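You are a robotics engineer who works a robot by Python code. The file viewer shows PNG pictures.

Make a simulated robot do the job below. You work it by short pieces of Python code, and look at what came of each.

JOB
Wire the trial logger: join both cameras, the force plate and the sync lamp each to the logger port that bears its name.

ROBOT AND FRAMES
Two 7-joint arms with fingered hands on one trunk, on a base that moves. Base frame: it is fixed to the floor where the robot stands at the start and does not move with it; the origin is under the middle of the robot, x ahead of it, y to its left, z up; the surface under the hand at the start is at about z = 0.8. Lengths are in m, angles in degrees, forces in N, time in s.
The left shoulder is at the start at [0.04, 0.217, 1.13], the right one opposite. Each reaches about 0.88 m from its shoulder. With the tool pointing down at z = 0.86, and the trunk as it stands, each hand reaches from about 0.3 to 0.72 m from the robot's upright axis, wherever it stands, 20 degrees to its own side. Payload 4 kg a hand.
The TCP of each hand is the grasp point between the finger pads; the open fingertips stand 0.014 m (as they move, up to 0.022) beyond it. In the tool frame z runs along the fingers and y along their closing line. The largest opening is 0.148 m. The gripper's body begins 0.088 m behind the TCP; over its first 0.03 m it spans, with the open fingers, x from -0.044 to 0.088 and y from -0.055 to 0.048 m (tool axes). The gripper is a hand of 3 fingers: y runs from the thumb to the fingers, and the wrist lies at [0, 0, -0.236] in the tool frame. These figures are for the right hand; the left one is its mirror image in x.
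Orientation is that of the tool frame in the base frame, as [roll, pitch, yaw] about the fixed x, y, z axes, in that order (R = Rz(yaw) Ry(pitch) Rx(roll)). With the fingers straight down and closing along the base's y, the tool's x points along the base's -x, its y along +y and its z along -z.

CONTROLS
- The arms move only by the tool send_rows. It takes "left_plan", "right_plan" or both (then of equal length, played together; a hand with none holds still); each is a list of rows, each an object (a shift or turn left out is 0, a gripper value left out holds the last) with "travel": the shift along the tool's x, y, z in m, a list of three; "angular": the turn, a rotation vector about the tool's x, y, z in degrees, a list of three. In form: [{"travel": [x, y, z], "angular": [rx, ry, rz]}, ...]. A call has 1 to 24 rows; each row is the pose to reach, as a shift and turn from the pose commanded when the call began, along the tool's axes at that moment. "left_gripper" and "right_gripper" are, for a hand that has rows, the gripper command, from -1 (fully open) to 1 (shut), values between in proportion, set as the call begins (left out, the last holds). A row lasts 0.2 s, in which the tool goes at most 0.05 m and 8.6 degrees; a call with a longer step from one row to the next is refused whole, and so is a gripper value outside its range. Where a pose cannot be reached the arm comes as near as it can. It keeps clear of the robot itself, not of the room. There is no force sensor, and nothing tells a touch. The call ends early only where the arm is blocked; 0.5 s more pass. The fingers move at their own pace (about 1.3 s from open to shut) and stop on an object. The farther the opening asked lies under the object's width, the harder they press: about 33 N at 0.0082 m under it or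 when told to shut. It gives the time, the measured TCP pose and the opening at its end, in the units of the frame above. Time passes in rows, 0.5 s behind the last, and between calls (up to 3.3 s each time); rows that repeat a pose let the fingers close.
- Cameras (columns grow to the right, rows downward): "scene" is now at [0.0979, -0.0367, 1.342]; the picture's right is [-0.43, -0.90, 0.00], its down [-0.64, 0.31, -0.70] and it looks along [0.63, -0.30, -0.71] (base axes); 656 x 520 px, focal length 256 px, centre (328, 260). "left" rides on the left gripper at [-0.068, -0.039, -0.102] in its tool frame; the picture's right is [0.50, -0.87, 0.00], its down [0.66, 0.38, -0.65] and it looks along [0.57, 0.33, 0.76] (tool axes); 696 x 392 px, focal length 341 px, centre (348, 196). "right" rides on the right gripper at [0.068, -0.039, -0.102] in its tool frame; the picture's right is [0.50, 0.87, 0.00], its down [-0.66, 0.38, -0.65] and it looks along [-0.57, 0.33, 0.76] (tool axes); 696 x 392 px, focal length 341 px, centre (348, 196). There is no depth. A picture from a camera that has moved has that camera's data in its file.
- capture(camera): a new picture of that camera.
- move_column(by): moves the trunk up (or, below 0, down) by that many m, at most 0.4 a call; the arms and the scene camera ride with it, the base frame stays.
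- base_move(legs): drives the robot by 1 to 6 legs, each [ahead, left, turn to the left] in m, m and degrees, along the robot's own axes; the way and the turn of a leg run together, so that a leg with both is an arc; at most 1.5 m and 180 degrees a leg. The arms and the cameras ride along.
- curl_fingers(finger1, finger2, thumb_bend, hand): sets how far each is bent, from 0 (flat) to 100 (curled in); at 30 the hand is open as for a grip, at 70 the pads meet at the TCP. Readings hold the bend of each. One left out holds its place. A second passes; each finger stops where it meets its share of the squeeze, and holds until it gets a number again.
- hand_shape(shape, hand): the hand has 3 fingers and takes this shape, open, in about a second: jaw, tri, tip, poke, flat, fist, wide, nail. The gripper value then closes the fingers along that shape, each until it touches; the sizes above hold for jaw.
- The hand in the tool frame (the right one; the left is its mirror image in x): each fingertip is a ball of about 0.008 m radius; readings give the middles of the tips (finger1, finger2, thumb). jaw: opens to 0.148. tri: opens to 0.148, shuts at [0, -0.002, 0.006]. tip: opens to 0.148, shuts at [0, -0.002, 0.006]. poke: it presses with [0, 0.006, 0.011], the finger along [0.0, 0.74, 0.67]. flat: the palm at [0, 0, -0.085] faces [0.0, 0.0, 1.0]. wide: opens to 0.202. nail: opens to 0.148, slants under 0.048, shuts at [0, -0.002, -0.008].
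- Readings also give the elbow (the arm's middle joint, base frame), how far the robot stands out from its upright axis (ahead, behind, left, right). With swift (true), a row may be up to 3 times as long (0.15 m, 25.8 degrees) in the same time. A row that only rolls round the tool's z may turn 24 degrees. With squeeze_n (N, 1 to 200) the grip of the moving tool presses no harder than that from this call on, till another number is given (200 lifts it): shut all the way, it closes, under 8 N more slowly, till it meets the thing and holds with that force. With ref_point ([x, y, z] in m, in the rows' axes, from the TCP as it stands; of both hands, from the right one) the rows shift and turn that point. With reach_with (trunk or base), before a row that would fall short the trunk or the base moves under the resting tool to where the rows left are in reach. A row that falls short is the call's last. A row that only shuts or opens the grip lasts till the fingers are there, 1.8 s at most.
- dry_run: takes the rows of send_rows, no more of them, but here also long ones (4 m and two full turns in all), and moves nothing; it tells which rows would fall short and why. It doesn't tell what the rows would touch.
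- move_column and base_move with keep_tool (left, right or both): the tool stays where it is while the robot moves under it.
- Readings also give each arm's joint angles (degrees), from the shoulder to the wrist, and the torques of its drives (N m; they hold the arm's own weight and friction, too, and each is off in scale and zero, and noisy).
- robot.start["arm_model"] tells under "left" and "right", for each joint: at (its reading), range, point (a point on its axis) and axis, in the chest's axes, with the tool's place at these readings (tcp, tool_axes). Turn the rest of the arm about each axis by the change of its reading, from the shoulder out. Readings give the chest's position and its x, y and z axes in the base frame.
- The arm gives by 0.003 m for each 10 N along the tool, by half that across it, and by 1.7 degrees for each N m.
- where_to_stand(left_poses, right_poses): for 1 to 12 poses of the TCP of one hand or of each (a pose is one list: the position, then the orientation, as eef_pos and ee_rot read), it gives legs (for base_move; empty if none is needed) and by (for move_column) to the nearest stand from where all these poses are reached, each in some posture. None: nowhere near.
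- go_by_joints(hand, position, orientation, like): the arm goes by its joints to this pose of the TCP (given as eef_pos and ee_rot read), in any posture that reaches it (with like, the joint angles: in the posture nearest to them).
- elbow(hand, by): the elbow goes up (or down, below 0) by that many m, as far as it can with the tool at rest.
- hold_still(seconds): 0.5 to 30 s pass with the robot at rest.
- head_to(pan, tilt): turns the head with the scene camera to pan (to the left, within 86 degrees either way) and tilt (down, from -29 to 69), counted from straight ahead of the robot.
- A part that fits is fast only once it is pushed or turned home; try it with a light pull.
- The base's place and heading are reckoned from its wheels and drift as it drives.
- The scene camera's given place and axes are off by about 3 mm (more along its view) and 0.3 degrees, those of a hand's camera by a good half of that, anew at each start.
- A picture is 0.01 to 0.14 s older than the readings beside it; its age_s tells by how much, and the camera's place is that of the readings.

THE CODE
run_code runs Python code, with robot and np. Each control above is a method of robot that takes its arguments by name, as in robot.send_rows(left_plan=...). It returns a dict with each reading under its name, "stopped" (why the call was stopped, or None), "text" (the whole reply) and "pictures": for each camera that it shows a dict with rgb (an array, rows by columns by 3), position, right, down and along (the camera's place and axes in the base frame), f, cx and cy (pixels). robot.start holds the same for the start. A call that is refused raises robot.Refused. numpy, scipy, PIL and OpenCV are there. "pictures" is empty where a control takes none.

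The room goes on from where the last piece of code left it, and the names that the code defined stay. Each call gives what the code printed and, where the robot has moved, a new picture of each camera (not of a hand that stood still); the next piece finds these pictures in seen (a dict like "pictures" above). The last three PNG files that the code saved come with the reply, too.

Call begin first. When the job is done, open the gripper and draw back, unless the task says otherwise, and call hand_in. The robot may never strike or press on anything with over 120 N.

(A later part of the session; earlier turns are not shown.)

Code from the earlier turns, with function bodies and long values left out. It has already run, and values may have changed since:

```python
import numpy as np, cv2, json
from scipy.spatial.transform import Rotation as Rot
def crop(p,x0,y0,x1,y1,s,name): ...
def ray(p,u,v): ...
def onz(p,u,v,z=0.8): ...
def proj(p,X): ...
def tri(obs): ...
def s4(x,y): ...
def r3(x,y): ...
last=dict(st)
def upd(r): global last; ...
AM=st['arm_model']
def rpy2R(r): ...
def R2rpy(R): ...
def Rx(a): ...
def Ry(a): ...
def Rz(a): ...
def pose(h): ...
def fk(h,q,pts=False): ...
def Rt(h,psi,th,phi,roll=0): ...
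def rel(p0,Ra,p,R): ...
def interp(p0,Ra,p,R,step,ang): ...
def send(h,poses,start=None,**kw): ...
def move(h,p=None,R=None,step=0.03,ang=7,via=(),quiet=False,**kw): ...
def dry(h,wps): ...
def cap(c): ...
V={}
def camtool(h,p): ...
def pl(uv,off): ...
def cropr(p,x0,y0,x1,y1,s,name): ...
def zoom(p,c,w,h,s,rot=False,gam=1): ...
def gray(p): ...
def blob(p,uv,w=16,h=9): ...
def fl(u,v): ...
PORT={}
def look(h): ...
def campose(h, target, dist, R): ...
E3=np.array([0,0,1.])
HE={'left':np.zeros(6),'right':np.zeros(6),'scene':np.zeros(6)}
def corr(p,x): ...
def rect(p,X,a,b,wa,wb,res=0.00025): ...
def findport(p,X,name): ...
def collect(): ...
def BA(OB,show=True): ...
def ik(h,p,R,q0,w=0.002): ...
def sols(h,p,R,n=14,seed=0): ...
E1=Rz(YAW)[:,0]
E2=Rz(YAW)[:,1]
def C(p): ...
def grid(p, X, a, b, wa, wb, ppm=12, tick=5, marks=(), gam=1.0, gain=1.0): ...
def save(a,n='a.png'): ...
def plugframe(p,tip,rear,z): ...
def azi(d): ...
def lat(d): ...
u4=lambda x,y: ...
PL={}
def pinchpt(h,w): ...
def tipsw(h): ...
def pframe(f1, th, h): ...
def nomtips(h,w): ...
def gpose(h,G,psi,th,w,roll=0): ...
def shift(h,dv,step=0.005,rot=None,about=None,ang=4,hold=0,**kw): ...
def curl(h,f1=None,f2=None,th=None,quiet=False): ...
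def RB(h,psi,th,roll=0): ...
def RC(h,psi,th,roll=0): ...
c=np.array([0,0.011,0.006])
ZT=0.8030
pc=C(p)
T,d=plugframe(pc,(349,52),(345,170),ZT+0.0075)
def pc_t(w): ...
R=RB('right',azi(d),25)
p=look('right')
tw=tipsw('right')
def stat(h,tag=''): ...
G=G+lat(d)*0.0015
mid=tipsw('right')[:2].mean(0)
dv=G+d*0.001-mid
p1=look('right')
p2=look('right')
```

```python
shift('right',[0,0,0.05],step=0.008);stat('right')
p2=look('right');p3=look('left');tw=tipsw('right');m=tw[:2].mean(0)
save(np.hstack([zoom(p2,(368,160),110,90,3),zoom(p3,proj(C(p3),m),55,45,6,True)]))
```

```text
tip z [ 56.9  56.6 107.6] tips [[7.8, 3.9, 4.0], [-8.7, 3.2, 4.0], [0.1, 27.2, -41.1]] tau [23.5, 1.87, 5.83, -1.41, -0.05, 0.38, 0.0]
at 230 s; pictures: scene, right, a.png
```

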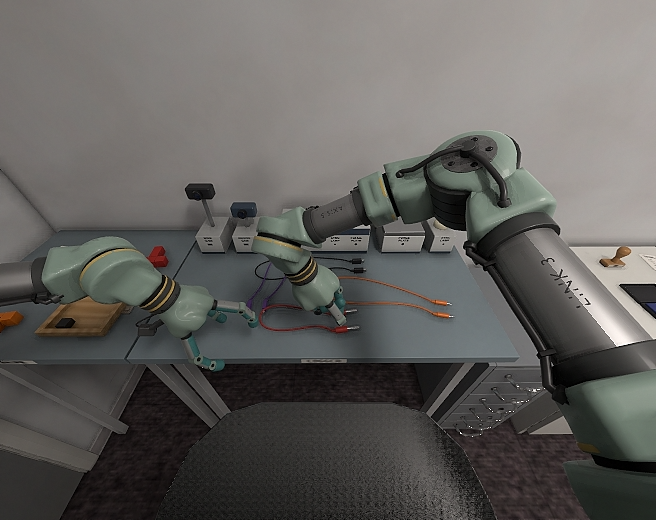

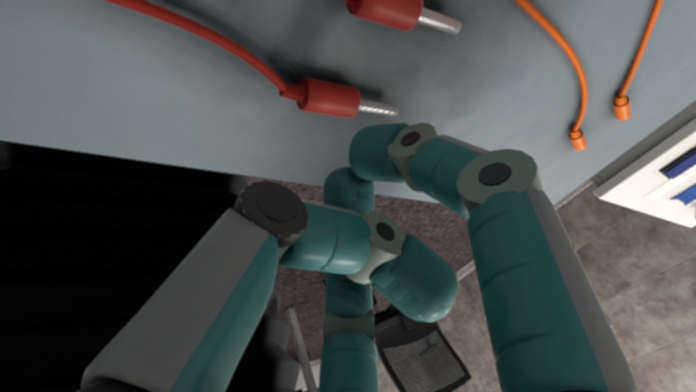

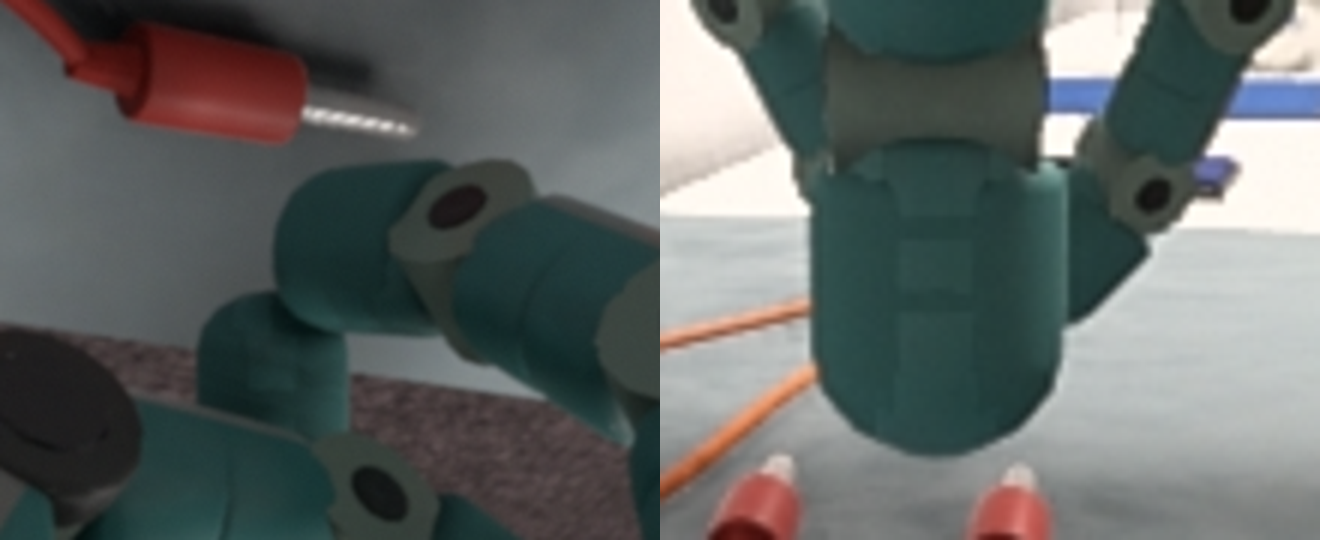

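```python
ims=[]
Xb=PL['B1'][0].copy();Xb[2]=ZT+0.008;db=PL['B1'][1]
for k in['f5','f6','r8']:
    ims.append(grid(C(V[k]),Xb-db*0.02-E1*0.004,db,-E3,0.03,0.015,12,gam=0.6))
top=grid(C(V['p4']),Xb-db*0.02+[0,0,0.008],db,-lat(db),0.03,0.015,12,gam=0.6)
save(np.vstack([np.hstack(ims[:2]),np.hstack([ims[2],top])]))
```

```text
at 230 s; pictures: a.png
```

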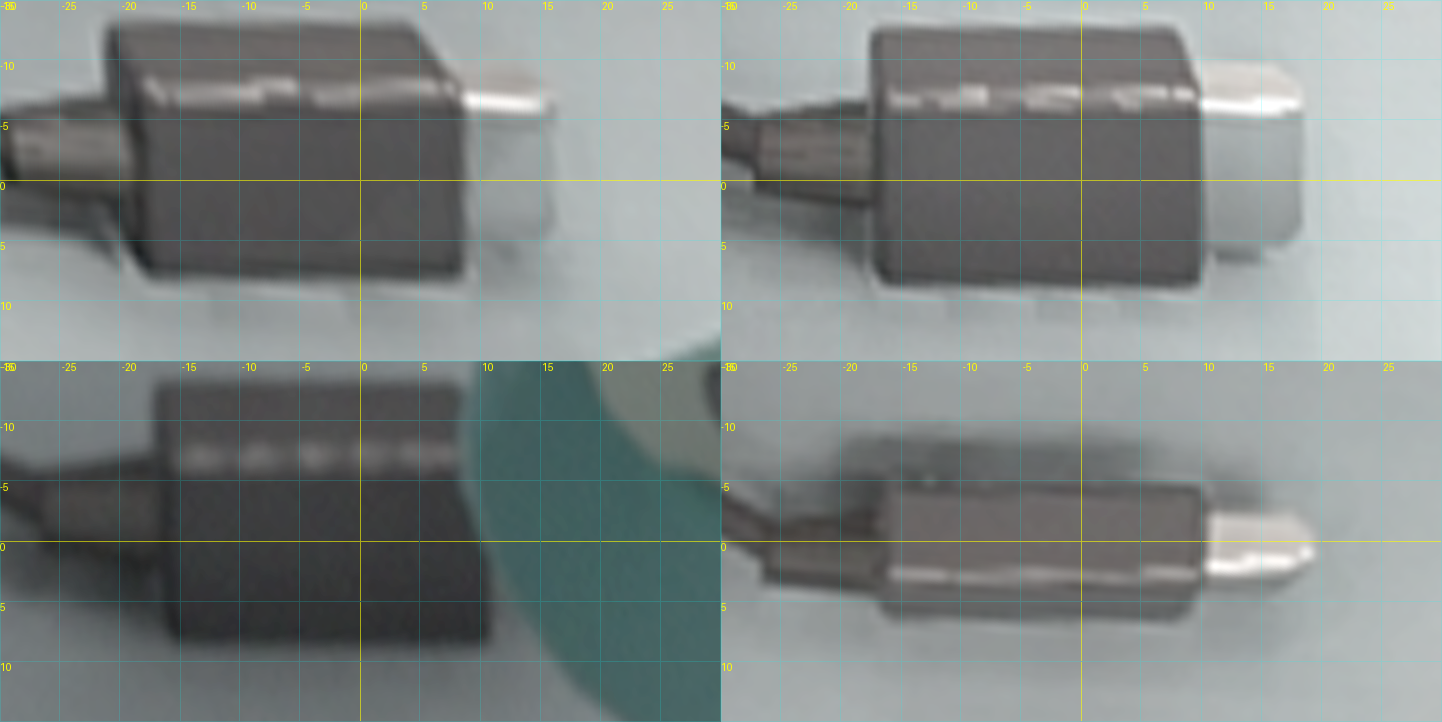

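```python
MOD={'R':dict(L=0.030,rp=0.00315,rb=0.0075,B=0.028),'O':dict(L=0.0135,rp=0.00175,rb=0.0055,B=0.028),'U':dict(L=0.009,B=0.028)}
def parts(kind):
    # plug frame: origin at the centre of the body's front face, x to the tip
    m=MOD[kind];a=np.linspace(0,2*np.pi,24,endpoint=False)
    ring=lambda x,r:np.stack([np.full(24,x),r*np.cos(a),r*np.sin(a)],1)
    box=lambda x,w,h:np.array([[x,sy*w,sz*h] for sy,sz in[(1,1),(1,-1),(-1,-1),(-1,1)]])
    if kind=='U':
        return [np.vstack([box(0,.008,.004),box(-m['B'],.008,.004)]),np.vstack([box(0,.006,.00225),box(.0068,.006,.00225),box(.009,.0045,.0008)]),np.vstack([ring(-m['B'],.0035),ring(-m['B']-.01,.0025)])]
    return [np.vstack([ring(0,m['rb']),ring(-m['B'],m['rb'])]),np.vstack([ring(0,m['rp']),ring(m['L']-m['rp']*.7,m['rp']),ring(m['L'],m['rp']*.4)]),np.vstack([ring(-m['B'],.0036),ring(-m['B']-.01,.0026)])]
def PF(d,roll=0):
    d=np.array(d)/np.linalg.norm(d);l=lat(d);return np.stack([d,l,np.cross(d,l)],1)@Rx(roll)
def over(p,kind,O,F,w=60,h=45,s=6,marks=(),rot=None,gam=0.8,ctr=None):
    c=proj(p,np.array(O)-F[:,0]*0.004 if ctr is None else ctr);u,v=int(round(c[0])),int(round(c[1]))
    im=np.ascontiguousarray(zoom(p,(u,v),w,h,s,gam=gam)).copy()
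    f=lambda X:((proj(p,X)-[u-w,v-h])*s-.5)
    if kind:
        for P in parts(kind):
            hull=cv2.convexHull(f(P@F.T+O).astype(np.float32))
            cv2.polylines(im,[np.round(hull*16).astype(np.int32)],True,(0,255,0),1,cv2.LINE_AA,4)
    for M in marks:
        cv2.drawMarker(im,tuple(int(round(x)) for x in f(np.array(M))),(255,255,0),cv2.MARKER_CROSS,12,1)
    if rot is None: rot=p['down'][2]>0.3
    return im[::-1,::-1].copy() if rot else im
Tn=T+lat(d)*0.002
def tw_at(p,tips): q,Q=p['eef'];return np.array(tips)@Q.T+q
tips=np.array([[18.1,11.8,6.1],[-20.3,10.9,6.2]])*1e-3
save(np.hstack([over(C(p),'R',Tn-d*0.03,PF(d),rot=False),over(C(p1),'R',Tn-d*0.03,PF(d),marks=tw_at(p1,tips),rot=False)]))
print(p1['eef'][1].T@(p1['position']-p1['eef'][0]),Tn)
```

```text
[ 0.0683 -0.0372 -0.1019] [ 0.4094 -0.2792  0.8105]
at 230 s; pictures: a.png
```

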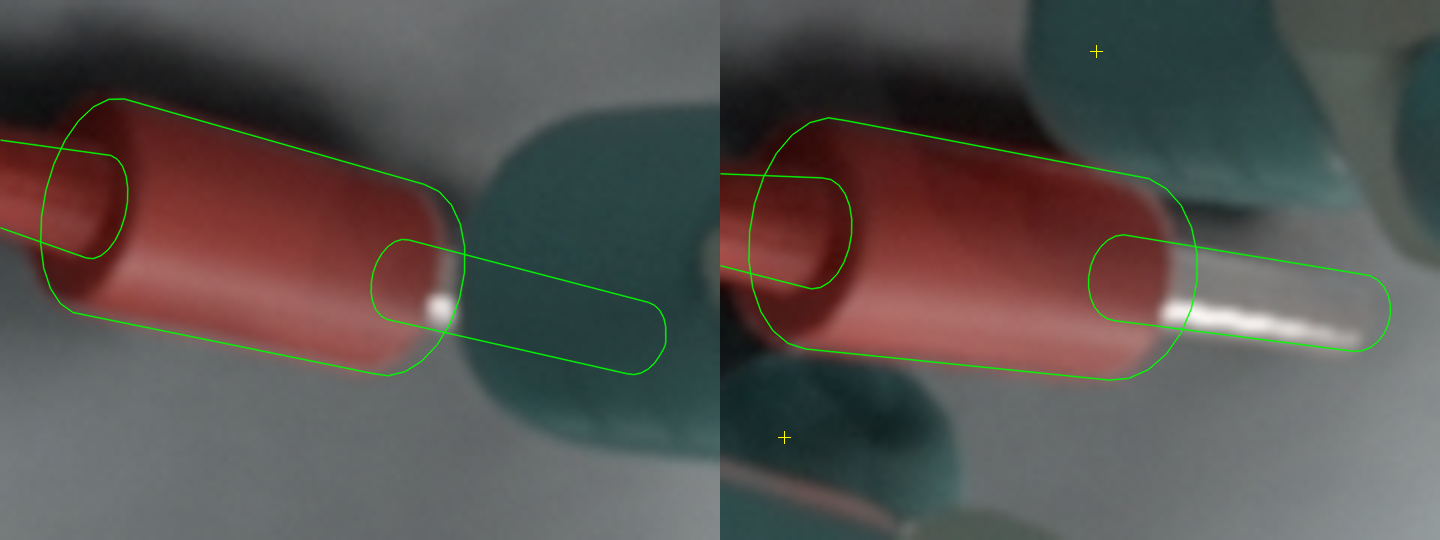

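```python
def track(h,wps,q=None):
    q=np.array(last[h+'_joint angles']) if q is None else q
    for nm,p,R in wps:
        q,e,m=ik(h,np.array(p),R,q);P=fk(h,q,True)[2];print(nm,np.round(q),'err',round(e,3),'margin',round(m),'elbow',P[3],'wrist',P[5])
    return q
track('left',[('pick',[0.41,-0.225,0.815],RC('left',-87,45)),('mid',[0.5,-0.25,0.87],RC('left',-45,45)),('L4',PORT['L4']-0.04*E1,RC('left',0,45)),('L2',PORT['L2']-0.03*E1,RC('left',0,45)),('WC',PORT['WC']-0.03*E1,RC('left',0,45))])
track('right',[('obs',[0.405,-0.34,0.86],Rt('right',92,35,178))]);
```

```text
pick [  68.   35.  -86.  110. -112.   52.  -30.] err 0.0 margin 34 elbow [0.3437 0.2106 1.001 ] wrist [ 0.4162 -0.0585  0.9816]
mid [  82.   26.  -95.  113. -154.   65.   39.] err 0.0 margin 10 elbow [0.3816 0.1555 1.0651] wrist [ 0.3932 -0.1222  1.0367]
L4 [  91.   -8. -117.   65. -147.   70.   75.] err 0.0 margin 15 elbow [ 0.3826 -0.0537  1.112 ] wrist [ 0.4769 -0.295   1.0074]
L2 [  93.   11. -118.   82. -152.   67.   77.] err 0.0 margin 12 elbow [0.3992 0.0653 1.1259] wrist [ 0.4982 -0.1678  1.0079]
WC [  79.   52.  -93.   86. -145.   52.   40.] err 0.0 margin 19 elbow [0.3011 0.3008 1.0697] wrist [0.5273 0.1488 1.0083]
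obs [ 74.  53. -80. 110. -98.  74.  60.] err 0.0 margin 34 elbow [ 0.1989 -0.6713  1.0576] wrist [ 0.3977 -0.4751  1.053 ]
at 230 s; pictures: none, as the robot has not moved
```

```python
shift('right',[0,0,0.05],step=0.02)
curl('right',40,45,None,True);curl('right',None,None,40,True);curl('right',None,None,40)
r=move('right',[0.405,-0.36,0.855],Rt('right',92,33,178),via=[([0.42,-0.38,0.93],Rt('right',0,5,-30)),([0.405,-0.38,0.90],Rt('right',92,33,178))])
shift('left',[0,0,0.06],step=0.02)
curl('left',45,45,100,True);curl('left',None,None,100,True);curl('left',62,62,None)
r=move('left',[0.42,-0.20,0.87],RC('left',-87,45),via=[([0.42,-0.08,0.92],RC('left',-87,45))])
pl_=look('left');pr_=look('right')
ZT=0.8005
Tn=np.array([T[0],T[1],ZT+0.0075])
save(np.hstack([over(C(pl_),'R',Tn-d*0.03,PF(d)),over(C(pr_),'R',Tn-d*0.03,PF(d))]))
```

```text
bend [40.0, 45.0, 53.0] tips [[55.3, 31.2, 6.3], [-46.9, 26.6, 6.2], [-0.2, -48.3, 8.8]]
right at [ 0.4058 -0.3607  0.8561] err mm [ 0.8 -0.7  1.1] deg [-0.3 -0.2  0. ] q [76.2, 54.8, -83.2, 110.5, -98.5, 74.0, 58.8]
bend [62.0, 61.0, 100.0] tips [[-20.8, 11.4, 5.9], [21.2, 12.2, 6.3], [-0.4, 28.1, -37.9]]
left at [ 0.4207 -0.1993  0.8724] err mm [0.7 0.7 2.4] deg [-0.2  0.   0.3] q [90.0, 38.8, -106.0, 114.2, -92.6, 36.3, -28.1]
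at 253 s; pictures: scene, right, left, a.png
```

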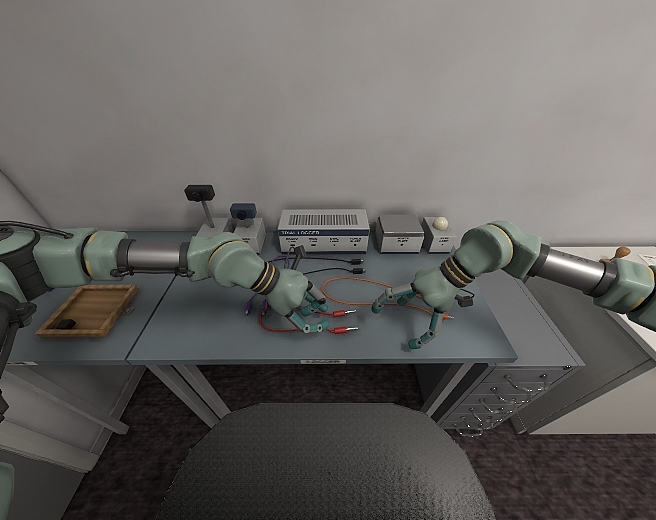

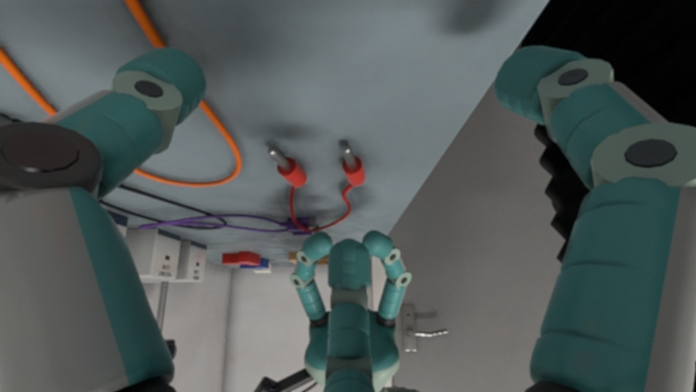

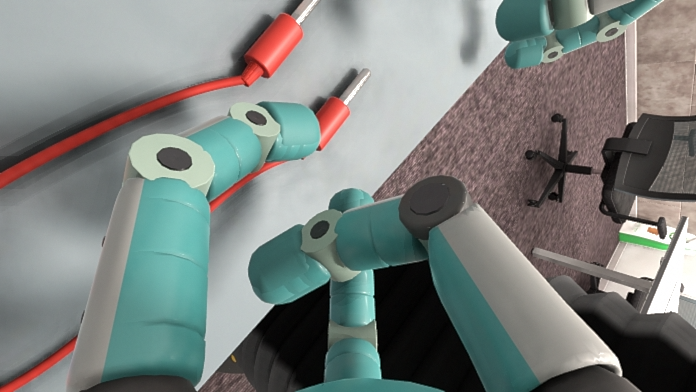

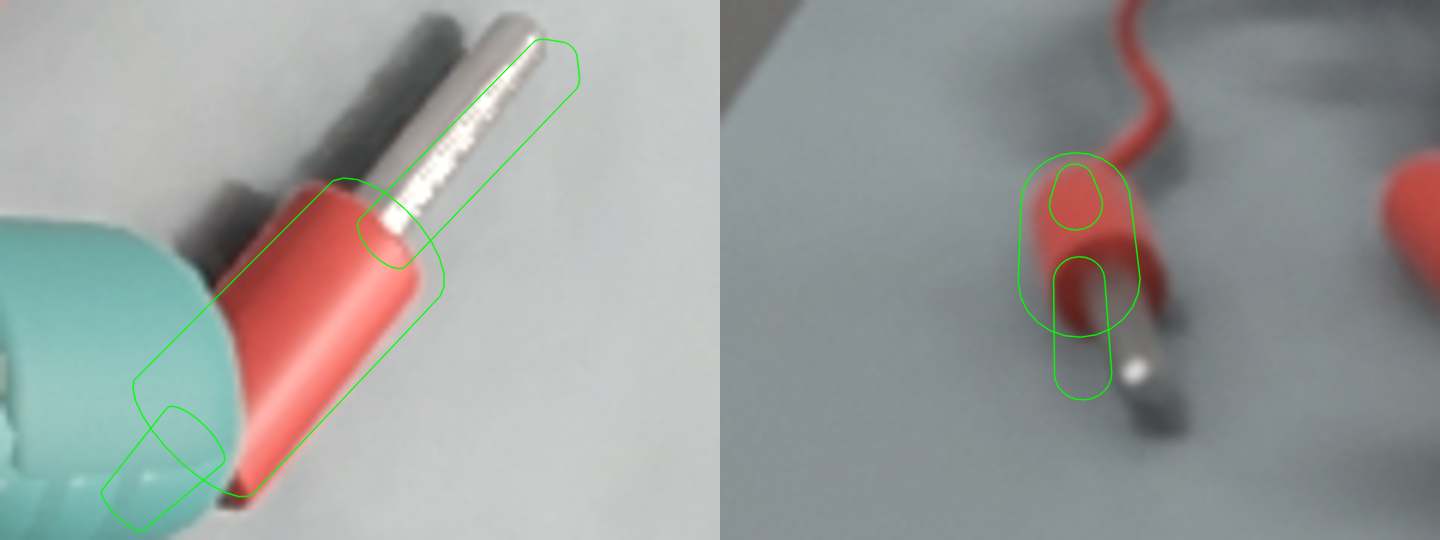

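```python
def unov(p,ctr,x,y,w=60,h=45,s=6,rot=None):
    c=proj(p,ctr);u,v=int(round(c[0])),int(round(c[1]))
    if rot is None: rot=p['down'][2]>0.3
    if rot: x,y=2*w*s-x,2*h*s-y
    return (p,u-w+x/s,v-h+y/s)
ctr=Tn-d*0.034
A,ra=tri([unov(C(pl_),ctr,512,45),unov(C(pr_),ctr,418,365)]);B,rb=tri([unov(C(pl_),ctr,362,240),unov(C(pr_),ctr,388,285)])
print(A,ra,B,rb,np.linalg.norm(A-B))
d=A-B;d[2]=0;d/=np.linalg.norm(d);O=A-d*0.027;O[2]=(A[2]+B[2])/2;print(azi(d),O)
save(np.hstack([over(C(pl_),'R',O,PF(d)),over(C(pr_),'R',O,PF(d))]))
```

```text
[ 0.4131 -0.274   0.8077] [array([-0.6, -1.1]), array([1. , 0.3])] [ 0.4114 -0.2478  0.8072] [array([-1.1, -1.6]), array([1.4, 0.5])] 0.026224720786796774
-81.13156498140037 [ 0.4113 -0.247   0.8074]
at 253 s; pictures: a.png
```

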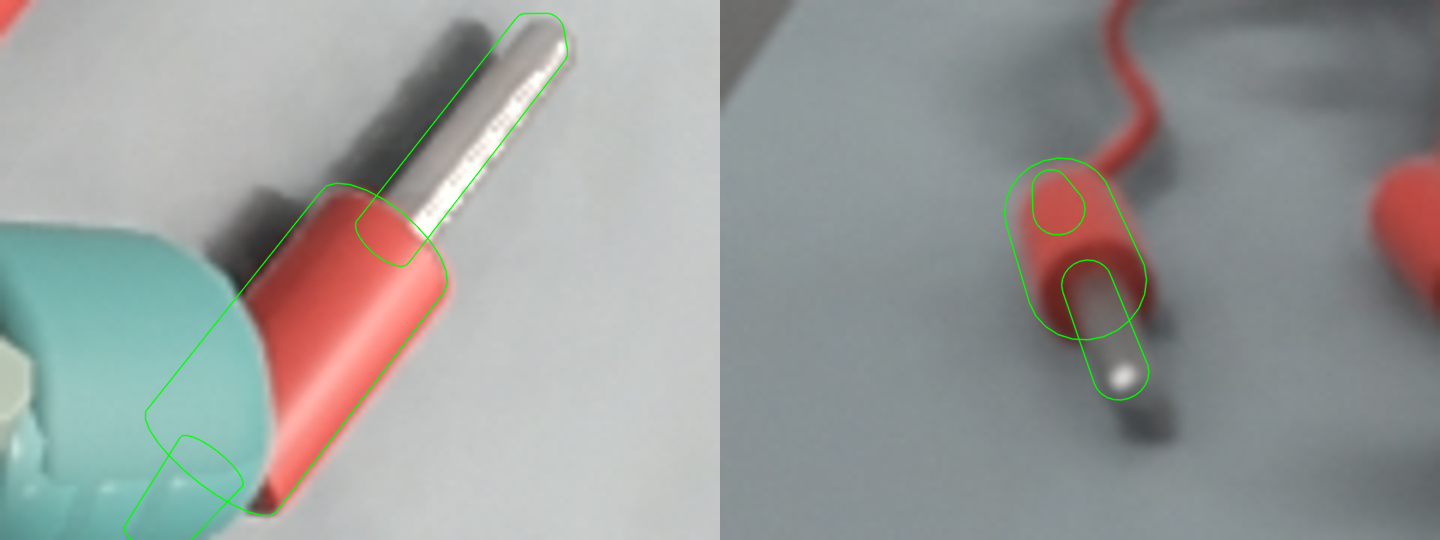

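```python
def jac(h,X):
    q=last[h+'_joint angles'];m=AM[h];R=np.eye(3);t=np.zeros(3);Cc=np.array(last['chest axes']).T;c=np.array(last['chest position']);J=[]
    for i in range(7):
        a=np.array(m['axis'][i]);a/=np.linalg.norm(a);p=np.array(m['point'][i])
        J.append(np.cross(Cc@R@a,X-(Cc@(R@p+t)+c)))
        Ri=Rot.from_rotvec(a*np.radians(q[i]-m['at'][i])).as_matrix();t=R@(p-Ri@p)+t;R=R@Ri
    return np.array(J)
SIG=np.array([.35,.5,.15,.2,.05,.06,.04])
def tau(h): return np.array(last[h+'_joint torques'])
def force(h,t0):
    # force of the world on the fingertips, desk axes (into devices, left, up)
    J=jac(h,tipsw(h)[:2].mean(0));F=-np.linalg.lstsq(J/SIG[:,None],(tau(h)-t0)/SIG,rcond=None)[0]
    return np.array([F@E1,F@E2,F[2]])
def mid(h): return tipsw(h)[:2].mean(0)
def touch(h,fz=2.5,step=0.001,maxd=0.012):
    t0=tau(h)
    for i in range(int(maxd/step+.5)):
        shift(h,[0,0,-step]);F=force(h,t0);print('  z',np.round((tipsw(h)[:2,2]-ZT)*1e3,1),'F',np.round(F,1))
        if F[2]>fz: break
    return t0
ZT=0.8000
R=RC('left',azi(d),45);G=O-d*0.041;G[2]=ZT+0.025
c=np.mean(last['left_fingertips'][:2],0)
r=move('left',G-R@c,R,step=0.01)
dv=G-mid('left');shift('left',[dv[0],dv[1],ZT+0.015-mid('left')[2]],step=0.004)
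t0=touch('left',fz=1.5)
pl_=look('left');pr_=look('right')
save(np.hstack([over(C(pl_),'R',O,PF(d)),over(C(pr_),'R',O,PF(d),marks=tipsw('left')[:2])]))
```

```text
left at [ 0.4103 -0.2106  0.8346] err mm [ 0.9 -0.7 -2.2] deg [ 0.1 -0.2 -0.2] q [87.8, 37.0, -109.5, 117.8, -113.5, 32.0, -3.7]
  z [16.6 15.9] F [-0.3  0.4  0.3]
  z [15.  14.3] F [ 0.1 -0.3 -0.4]
  z [13.  12.3] F [-0.8  2.3  2.1]
at 258 s; pictures: scene, left, a.png
```

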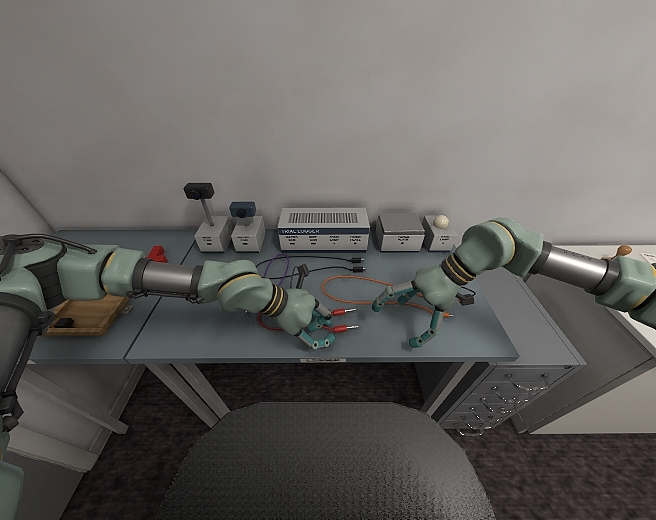

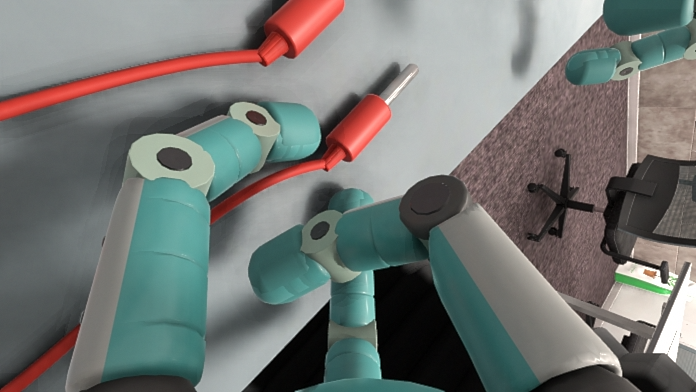

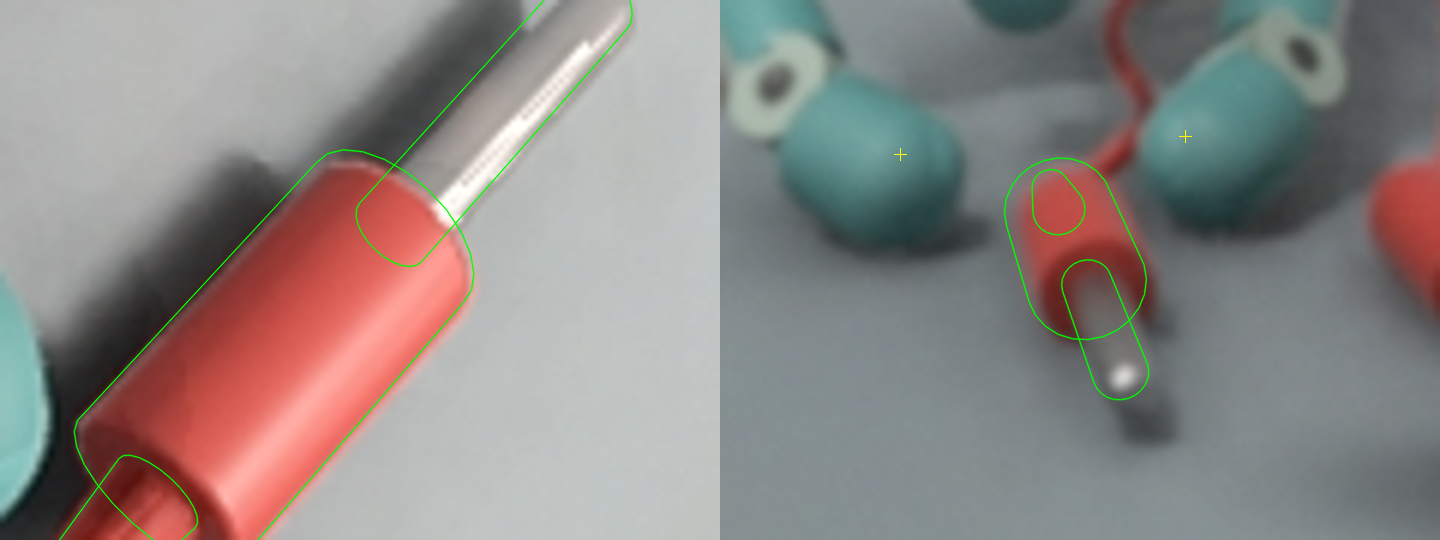

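```python
for i in range(4):
    shift('left',[0,0,-0.001]);F=force('left',t0);print('  z',np.round((tipsw('left')[:2,2]-ZT)*1e3,1),'F',np.round(F,1),np.round(np.array(last['left_fingertips'][:2])*1e3,1).tolist(),tau('left'))
    if F[2]>7:break
pl_=look('left');pr_=look('right')
save(np.hstack([over(C(pl_),'R',O,PF(d),ctr=mid('left')),over(C(pr_),'R',O,PF(d),marks=tipsw('left')[:2])]))
```

```text
z [12.9 12.2] F [-0.3  1.6  0.5] [[-19.8, 10.2, 6.1], [20.9, 12.0, 5.2]] [15.03 -0.27  6.14  1.63 -0.09 -0.54 -0.01]
  z [12.9 12.2] F [0.1 1.  0.7] [[-19.8, 10.2, 6.1], [20.9, 12.0, 5.2]] [15.56 -0.38  5.67  1.76 -0.07 -0.44  0.02]
  z [9.2 8.5] F [-0.7  0.9  0.8] [[-19.8, 10.2, 6.1], [20.9, 12.0, 5.2]] [16.09  0.88  5.5   1.03 -0.05 -0.56 -0.05]
  z [9.6 9.2] F [-0.2  0.5  1.1] [[-19.8, 10.2, 6.1], [20.2, 11.1, 5.6]] [15.37 -0.1   5.47  1.67 -0.14 -0.31  0.04]
at 261 s; pictures: scene, left, a.png
```

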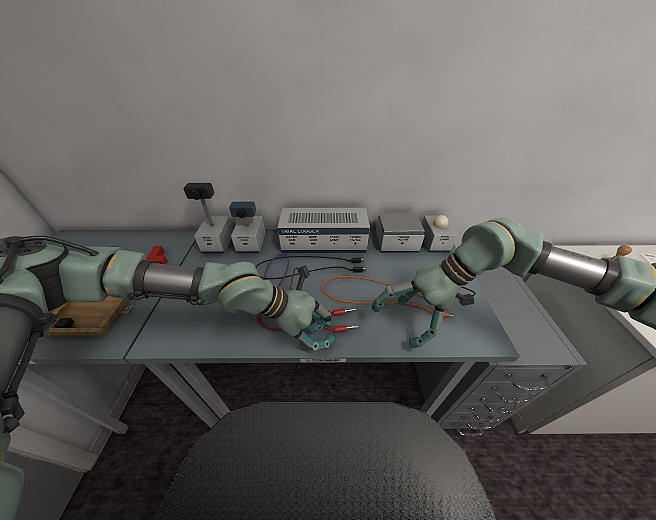

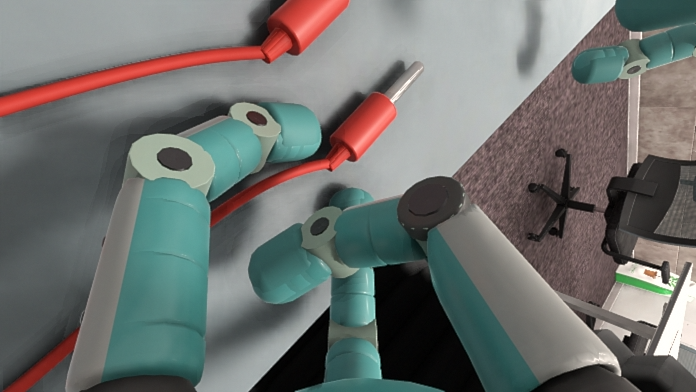

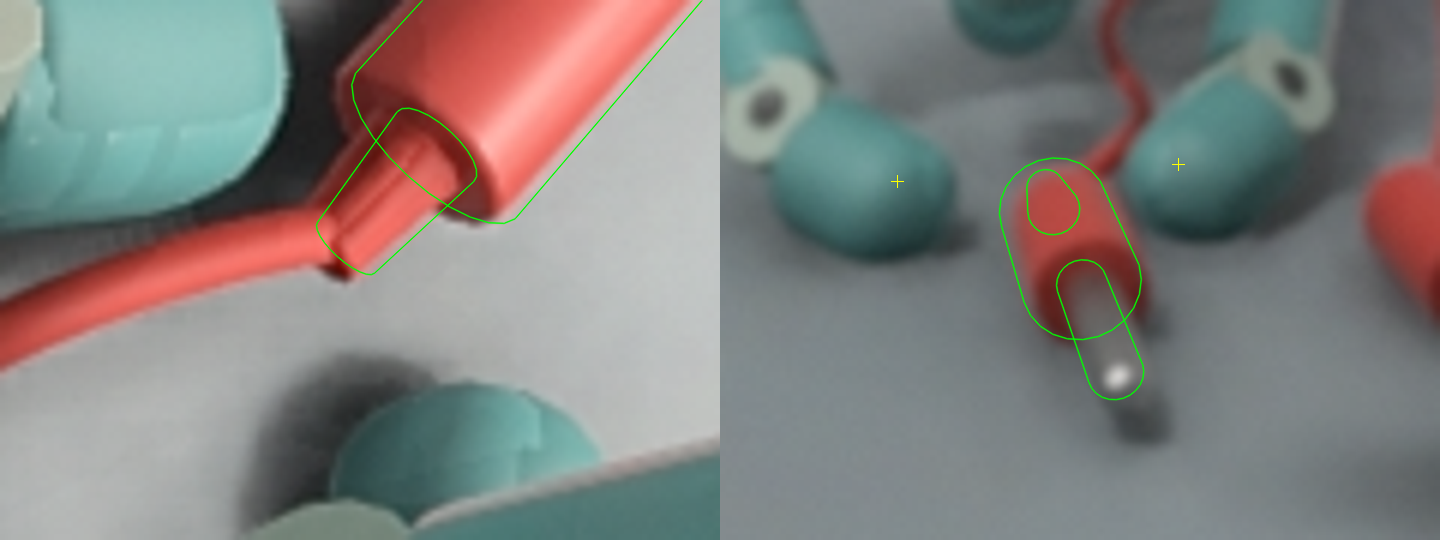

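```python
for i in range(3):
    shift('left',[0,0,-0.002]);F=force('left',t0);print('  z',np.round((tipsw('left')[:2,2]-ZT)*1e3,1),'F',np.round(F,1),np.round(np.array(last['left_fingertips'][:2])*1e3,1).tolist(),tau('left'))
    if F[2]>4:break
pl_=look('left');pr_=look('right')
save(np.hstack([over(C(pl_),'R',O,PF(d),ctr=mid('left')),over(C(pr_),'R',O,PF(d),marks=tipsw('left')[:2])]))
```

```text
z [9.1 8.7] F [0.1 1.4 3.9] [[-19.8, 10.2, 6.1], [20.2, 11.1, 5.6]] [13.79  0.41  4.45  1.32  0.02 -0.08  0.04]
  z [9.5 9.1] F [-0.8  2.9  8.3] [[-19.8, 10.2, 6.1], [19.2, 9.5, 7.0]] [12.88 -0.12  2.94  0.61  0.03  0.26 -0.02]
at 263 s; pictures: scene, a.png
```

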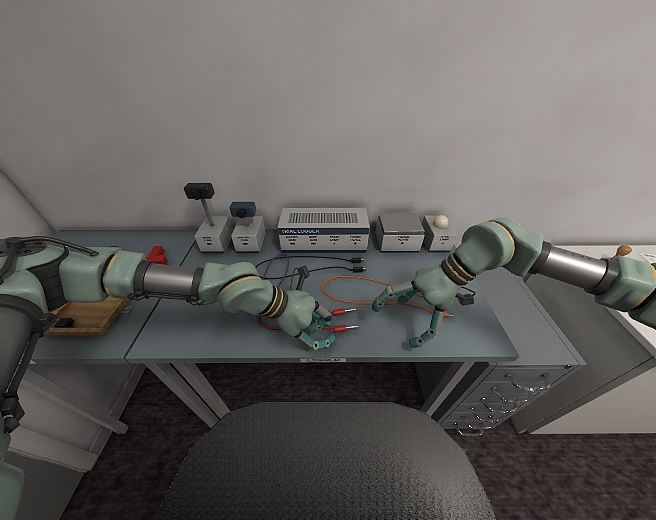

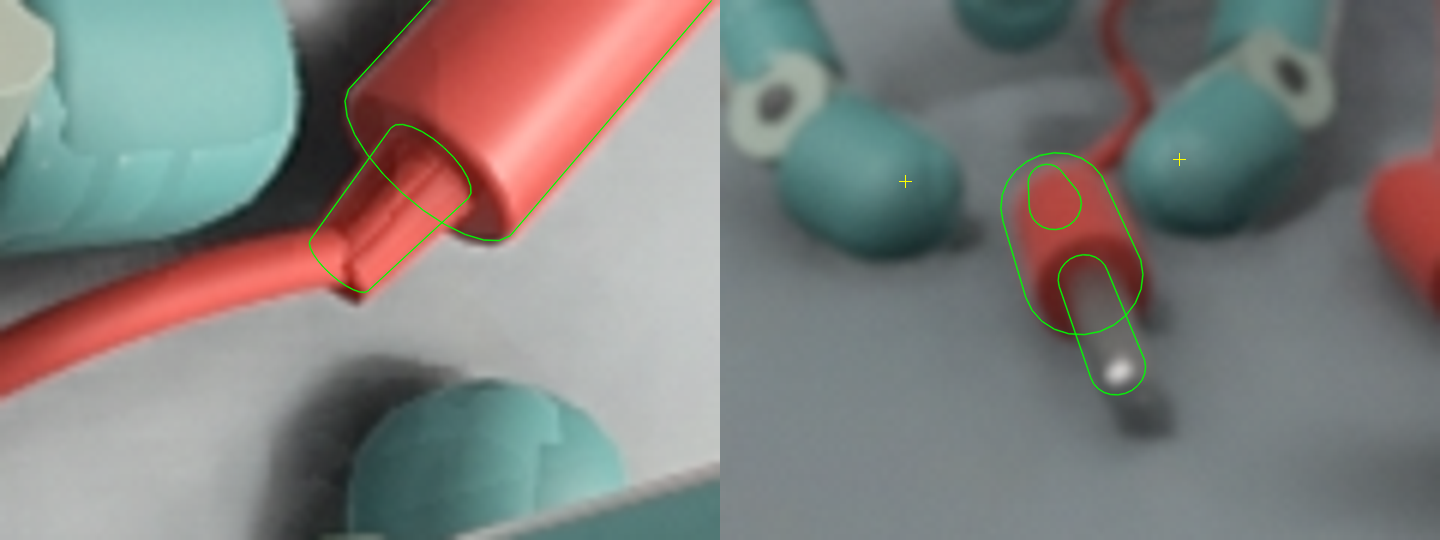

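```python
shift('left',[0,0,0.005])
G=O-d*0.0155;dv=G-mid('left');dv[2]=0;print(dv)
shift('left',dv,step=0.004)
shift('left',[0,0,-0.003],squeeze_n=12);print(np.round(force('left',t0),1));stat('left')
seq=[(look('left'),look('right'),tipsw('left')[:2])]
curl('left',74,74,None);seq.append((cap('left'),cap('right'),tipsw('left')[:2]));stat('left');print(np.round(force('left',t0),1))
upd(robot.hold_still(seconds=2));seq.append((cap('left'),cap('right'),tipsw('left')[:2]));stat('left');print(np.round(force('left',t0),1))
def CH(p,h): return corr(p,HE[h])
save(np.vstack([np.hstack([over(CH(a,'left'),None,O,PF(d),s=4) for a,b,t in seq]),np.hstack([over(CH(b,'right'),None,O,PF(d),s=4,marks=t) for a,b,t in seq])]))
```

```text
[ 0.0027 -0.024   0.    ]
[-0.1  0.3  2.2]
 tip z [ 7.6  8.  26. ] tips [[-20.1, 10.6, 5.6], [18.7, 9.5, 6.0], [-0.4, 28.1, -37.9]] tau [15.08, 0.17, 4.84, 1.18, 0.01, -0.15, -0.1]
bend [65.0, 66.0, 100.0] tips [[-15.3, 5.4, 7.1], [14.1, 6.9, 5.1], [-0.4, 28.1, -37.9]]
 tip z [ 9.3  9.6 25.1] tips [[-15.3, 5.4, 7.1], [14.1, 6.9, 5.1], [-0.4, 28.1, -37.9]] tau [15.73, -0.18, 5.92, 1.66, -0.15, -0.44, -0.04]
[-0.3  0.5  0.1]
 tip z [ 8.1 10.4 26.6] tips [[-14.2, 6.3, 8.0], [13.4, 4.8, 6.2], [0.3, 27.3, -39.0]] tau [16.01, 0.26, 5.6, 1.38, -0.09, -0.4, 0.03]
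[-0.3  0.1  0.3]
at 272 s; pictures: scene, left, a.png
```

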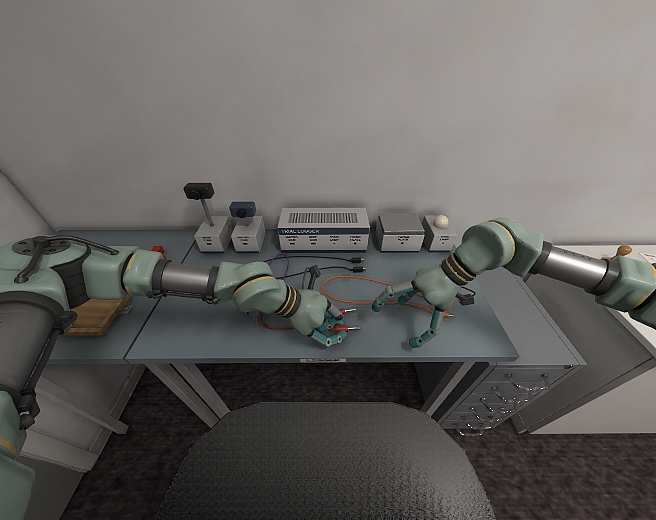

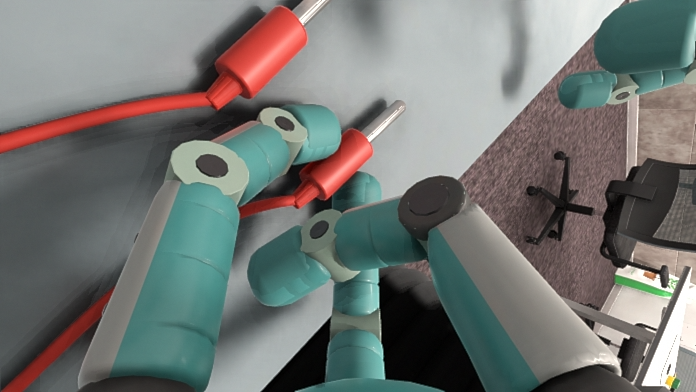

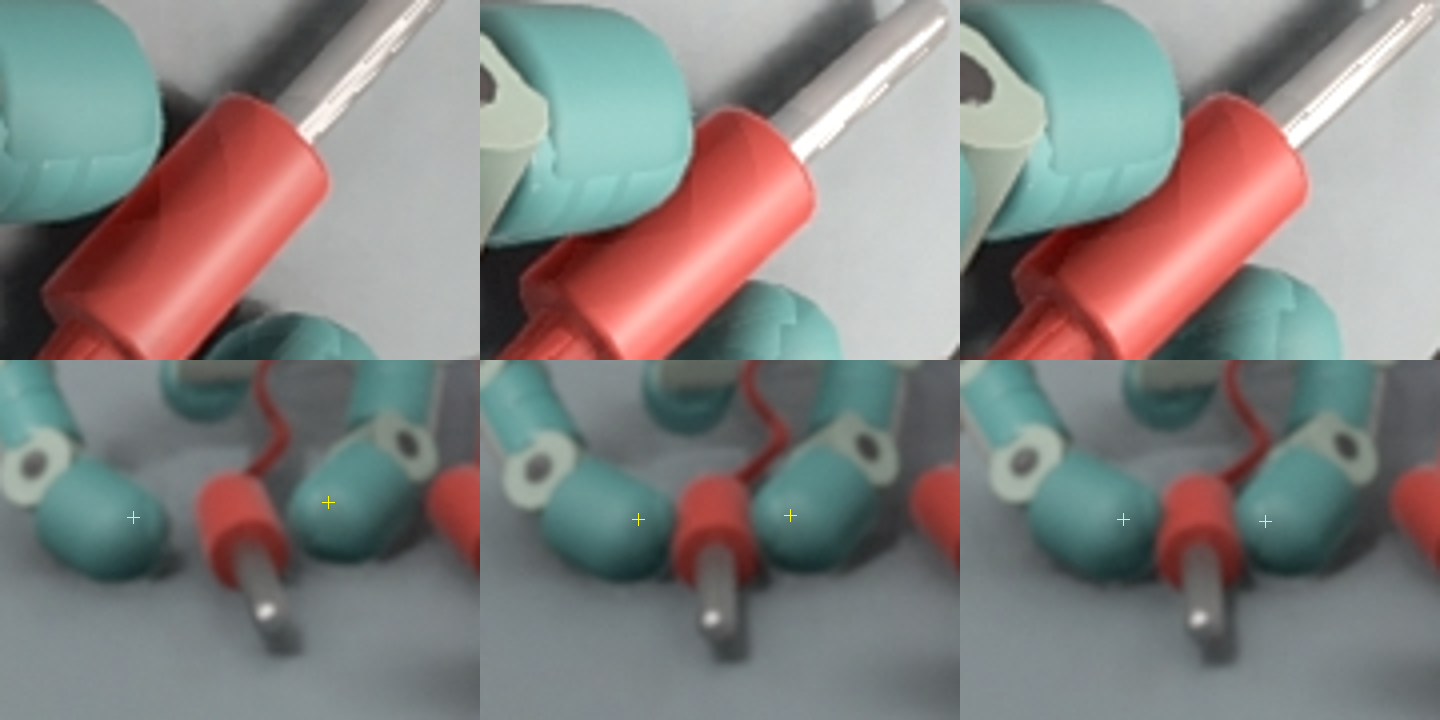

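```python
seq=[]
def snap():
    seq.append((cap('left'),cap('right'),tipsw('left')[:2]));stat('left')
snap()
shift('left',[0,0,0.02],step=0.005);snap()
upd(robot.hold_still(seconds=5));snap()
save(np.vstack([np.hstack([over(CH(a,'left'),None,t.mean(0)+d*.015,PF(d),s=4) for a,b,t in seq]),np.hstack([over(CH(b,'right'),None,t.mean(0)+d*.015,PF(d),s=4,marks=t) for a,b,t in seq])]))
```

```text
tip z [ 8.1 10.4 26.6] tips [[-14.2, 6.3, 8.0], [13.4, 4.8, 6.2], [0.3, 27.3, -39.0]] tau [16.01, 0.26, 5.6, 1.38, -0.09, -0.4, 0.03]
 tip z [27.8 30.1 46.3] tips [[-14.2, 6.3, 8.0], [13.4, 4.8, 6.2], [0.3, 27.3, -39.0]] tau [16.36, -0.39, 5.91, 1.14, -0.01, -0.57, -0.01]
 tip z [27.4 29.7 45.9] tips [[-14.2, 6.3, 8.0], [13.4, 4.8, 6.2], [0.3, 27.3, -39.0]] tau [16.43, 0.18, 6.4, 1.2, -0.08, -0.42, -0.02]
at 278 s; pictures: scene, left, a.png
```

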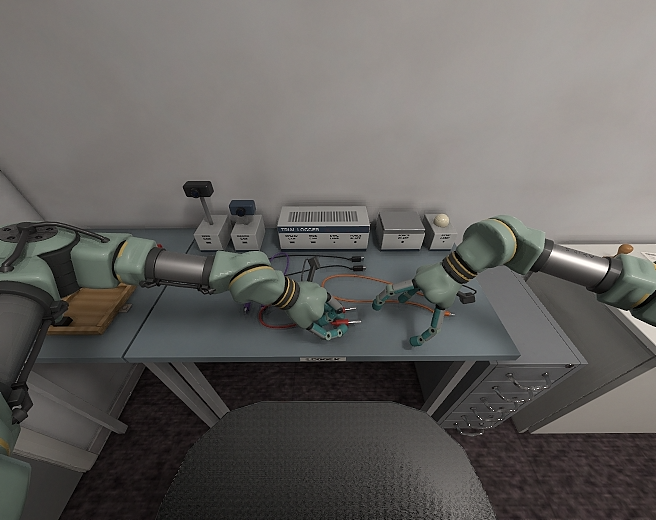

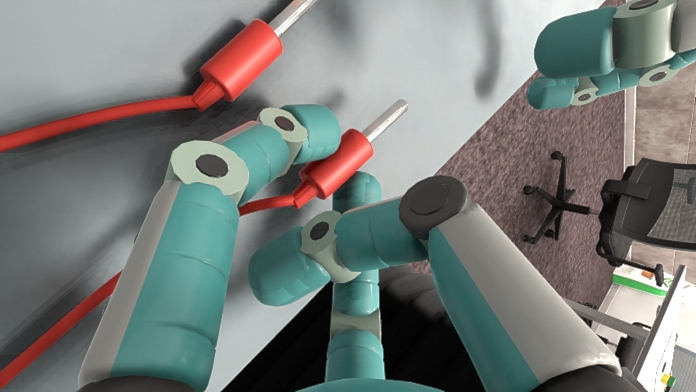

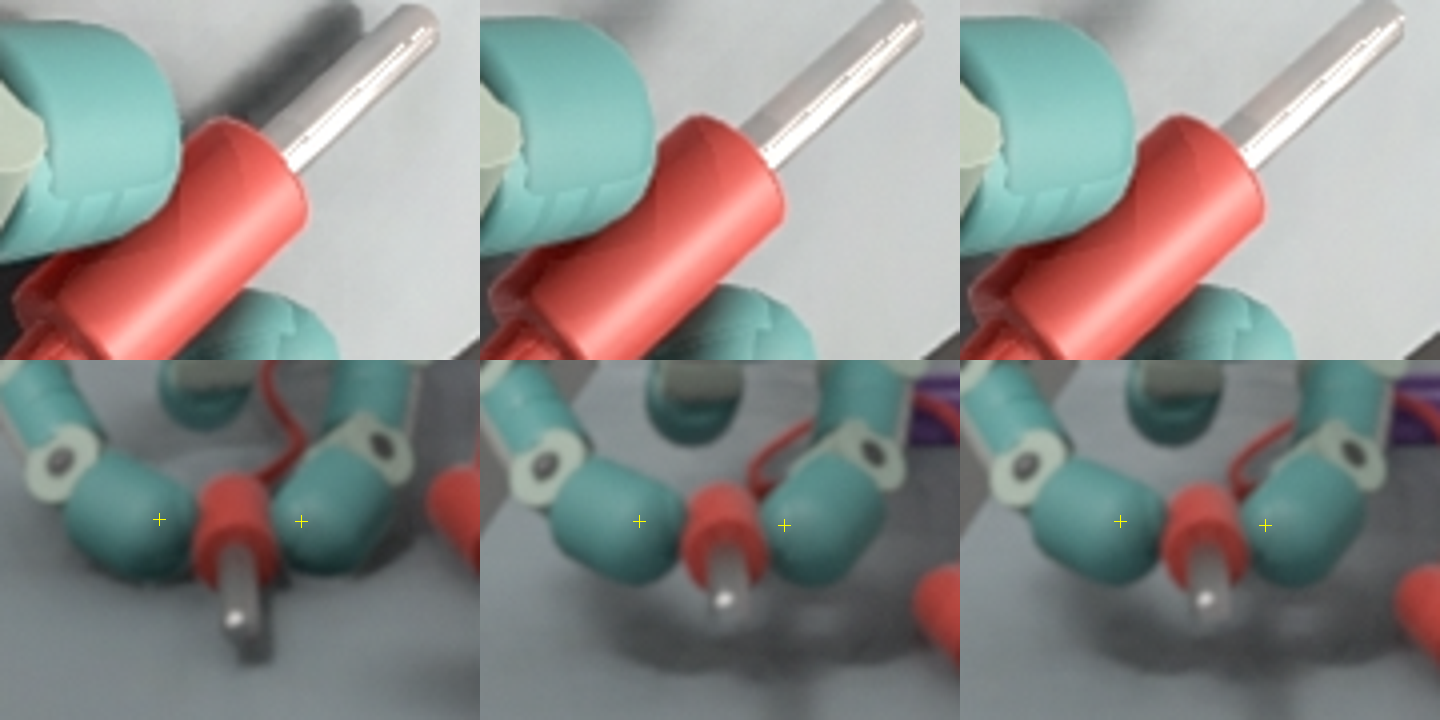

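```python
shift('right',[0,-0.05,0.10],step=0.03)
shift('left',[0,0,0.03],step=0.008)
r=upd(robot.base_move(legs=[[0.035,-0.16,0]]))
print(last['robot x, y, heading'],last['chest position']);stat('left')
q=track('left',[('now',*pose('left')),('mid',[0.53,-0.42,0.87],RC('left',-45,45)),('FP',PORT['FP']-0.08*E1,RC('left',0,45)),('FP',PORT['FP']-0.02*E1,RC('left',0,45))])
q=track('right',[('obs',PORT['FP']-0.05*E1-0.10*E2+[0,0,0.015],Rt('right',70,33,178))])
```

```text
[-0.0095, -0.3244, -5.7] [-0.0026, -0.3346, 1.1102]
 tip z [59.5 62.2 78.2] tips [[-14.2, 6.3, 8.0], [13.5, 5.5, 5.0], [0.3, 27.3, -39.0]] tau [15.97, 1.46, 5.45, 0.83, -0.01, -0.47, -0.09]
now [  76.   36.  -86.  118. -117.   54.  -13.] err 0.0 margin 26 elbow [0.377  0.0366 1.0383] wrist [ 0.42   -0.2394  1.0374]
mid [  82.   27.  -94.  113. -152.   63.   38.] err 0.0 margin 12 elbow [ 0.4022 -0.0151  1.0648] wrist [ 0.4232 -0.2922  1.0367]
FP [  98.   -2. -121.   92. -154.   80.   90.] err 0.0 margin 10 elbow [ 0.4119 -0.1947  1.1491] wrist [ 0.4236 -0.4359  1.0086]
FP [  95.   -2. -118.   77. -149.   72.   80.] err 0.0 margin 15 elbow [ 0.4127 -0.1984  1.1273] wrist [ 0.4833 -0.4413  1.0086]
obs [ 82.  37. -85.  72. -96.  73.  60.] err 0.0 margin 60 elbow [ 0.2984 -0.7769  1.0663] wrist [ 0.556  -0.6693  1.0546]
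at 283 s; pictures: scene, right, left
```

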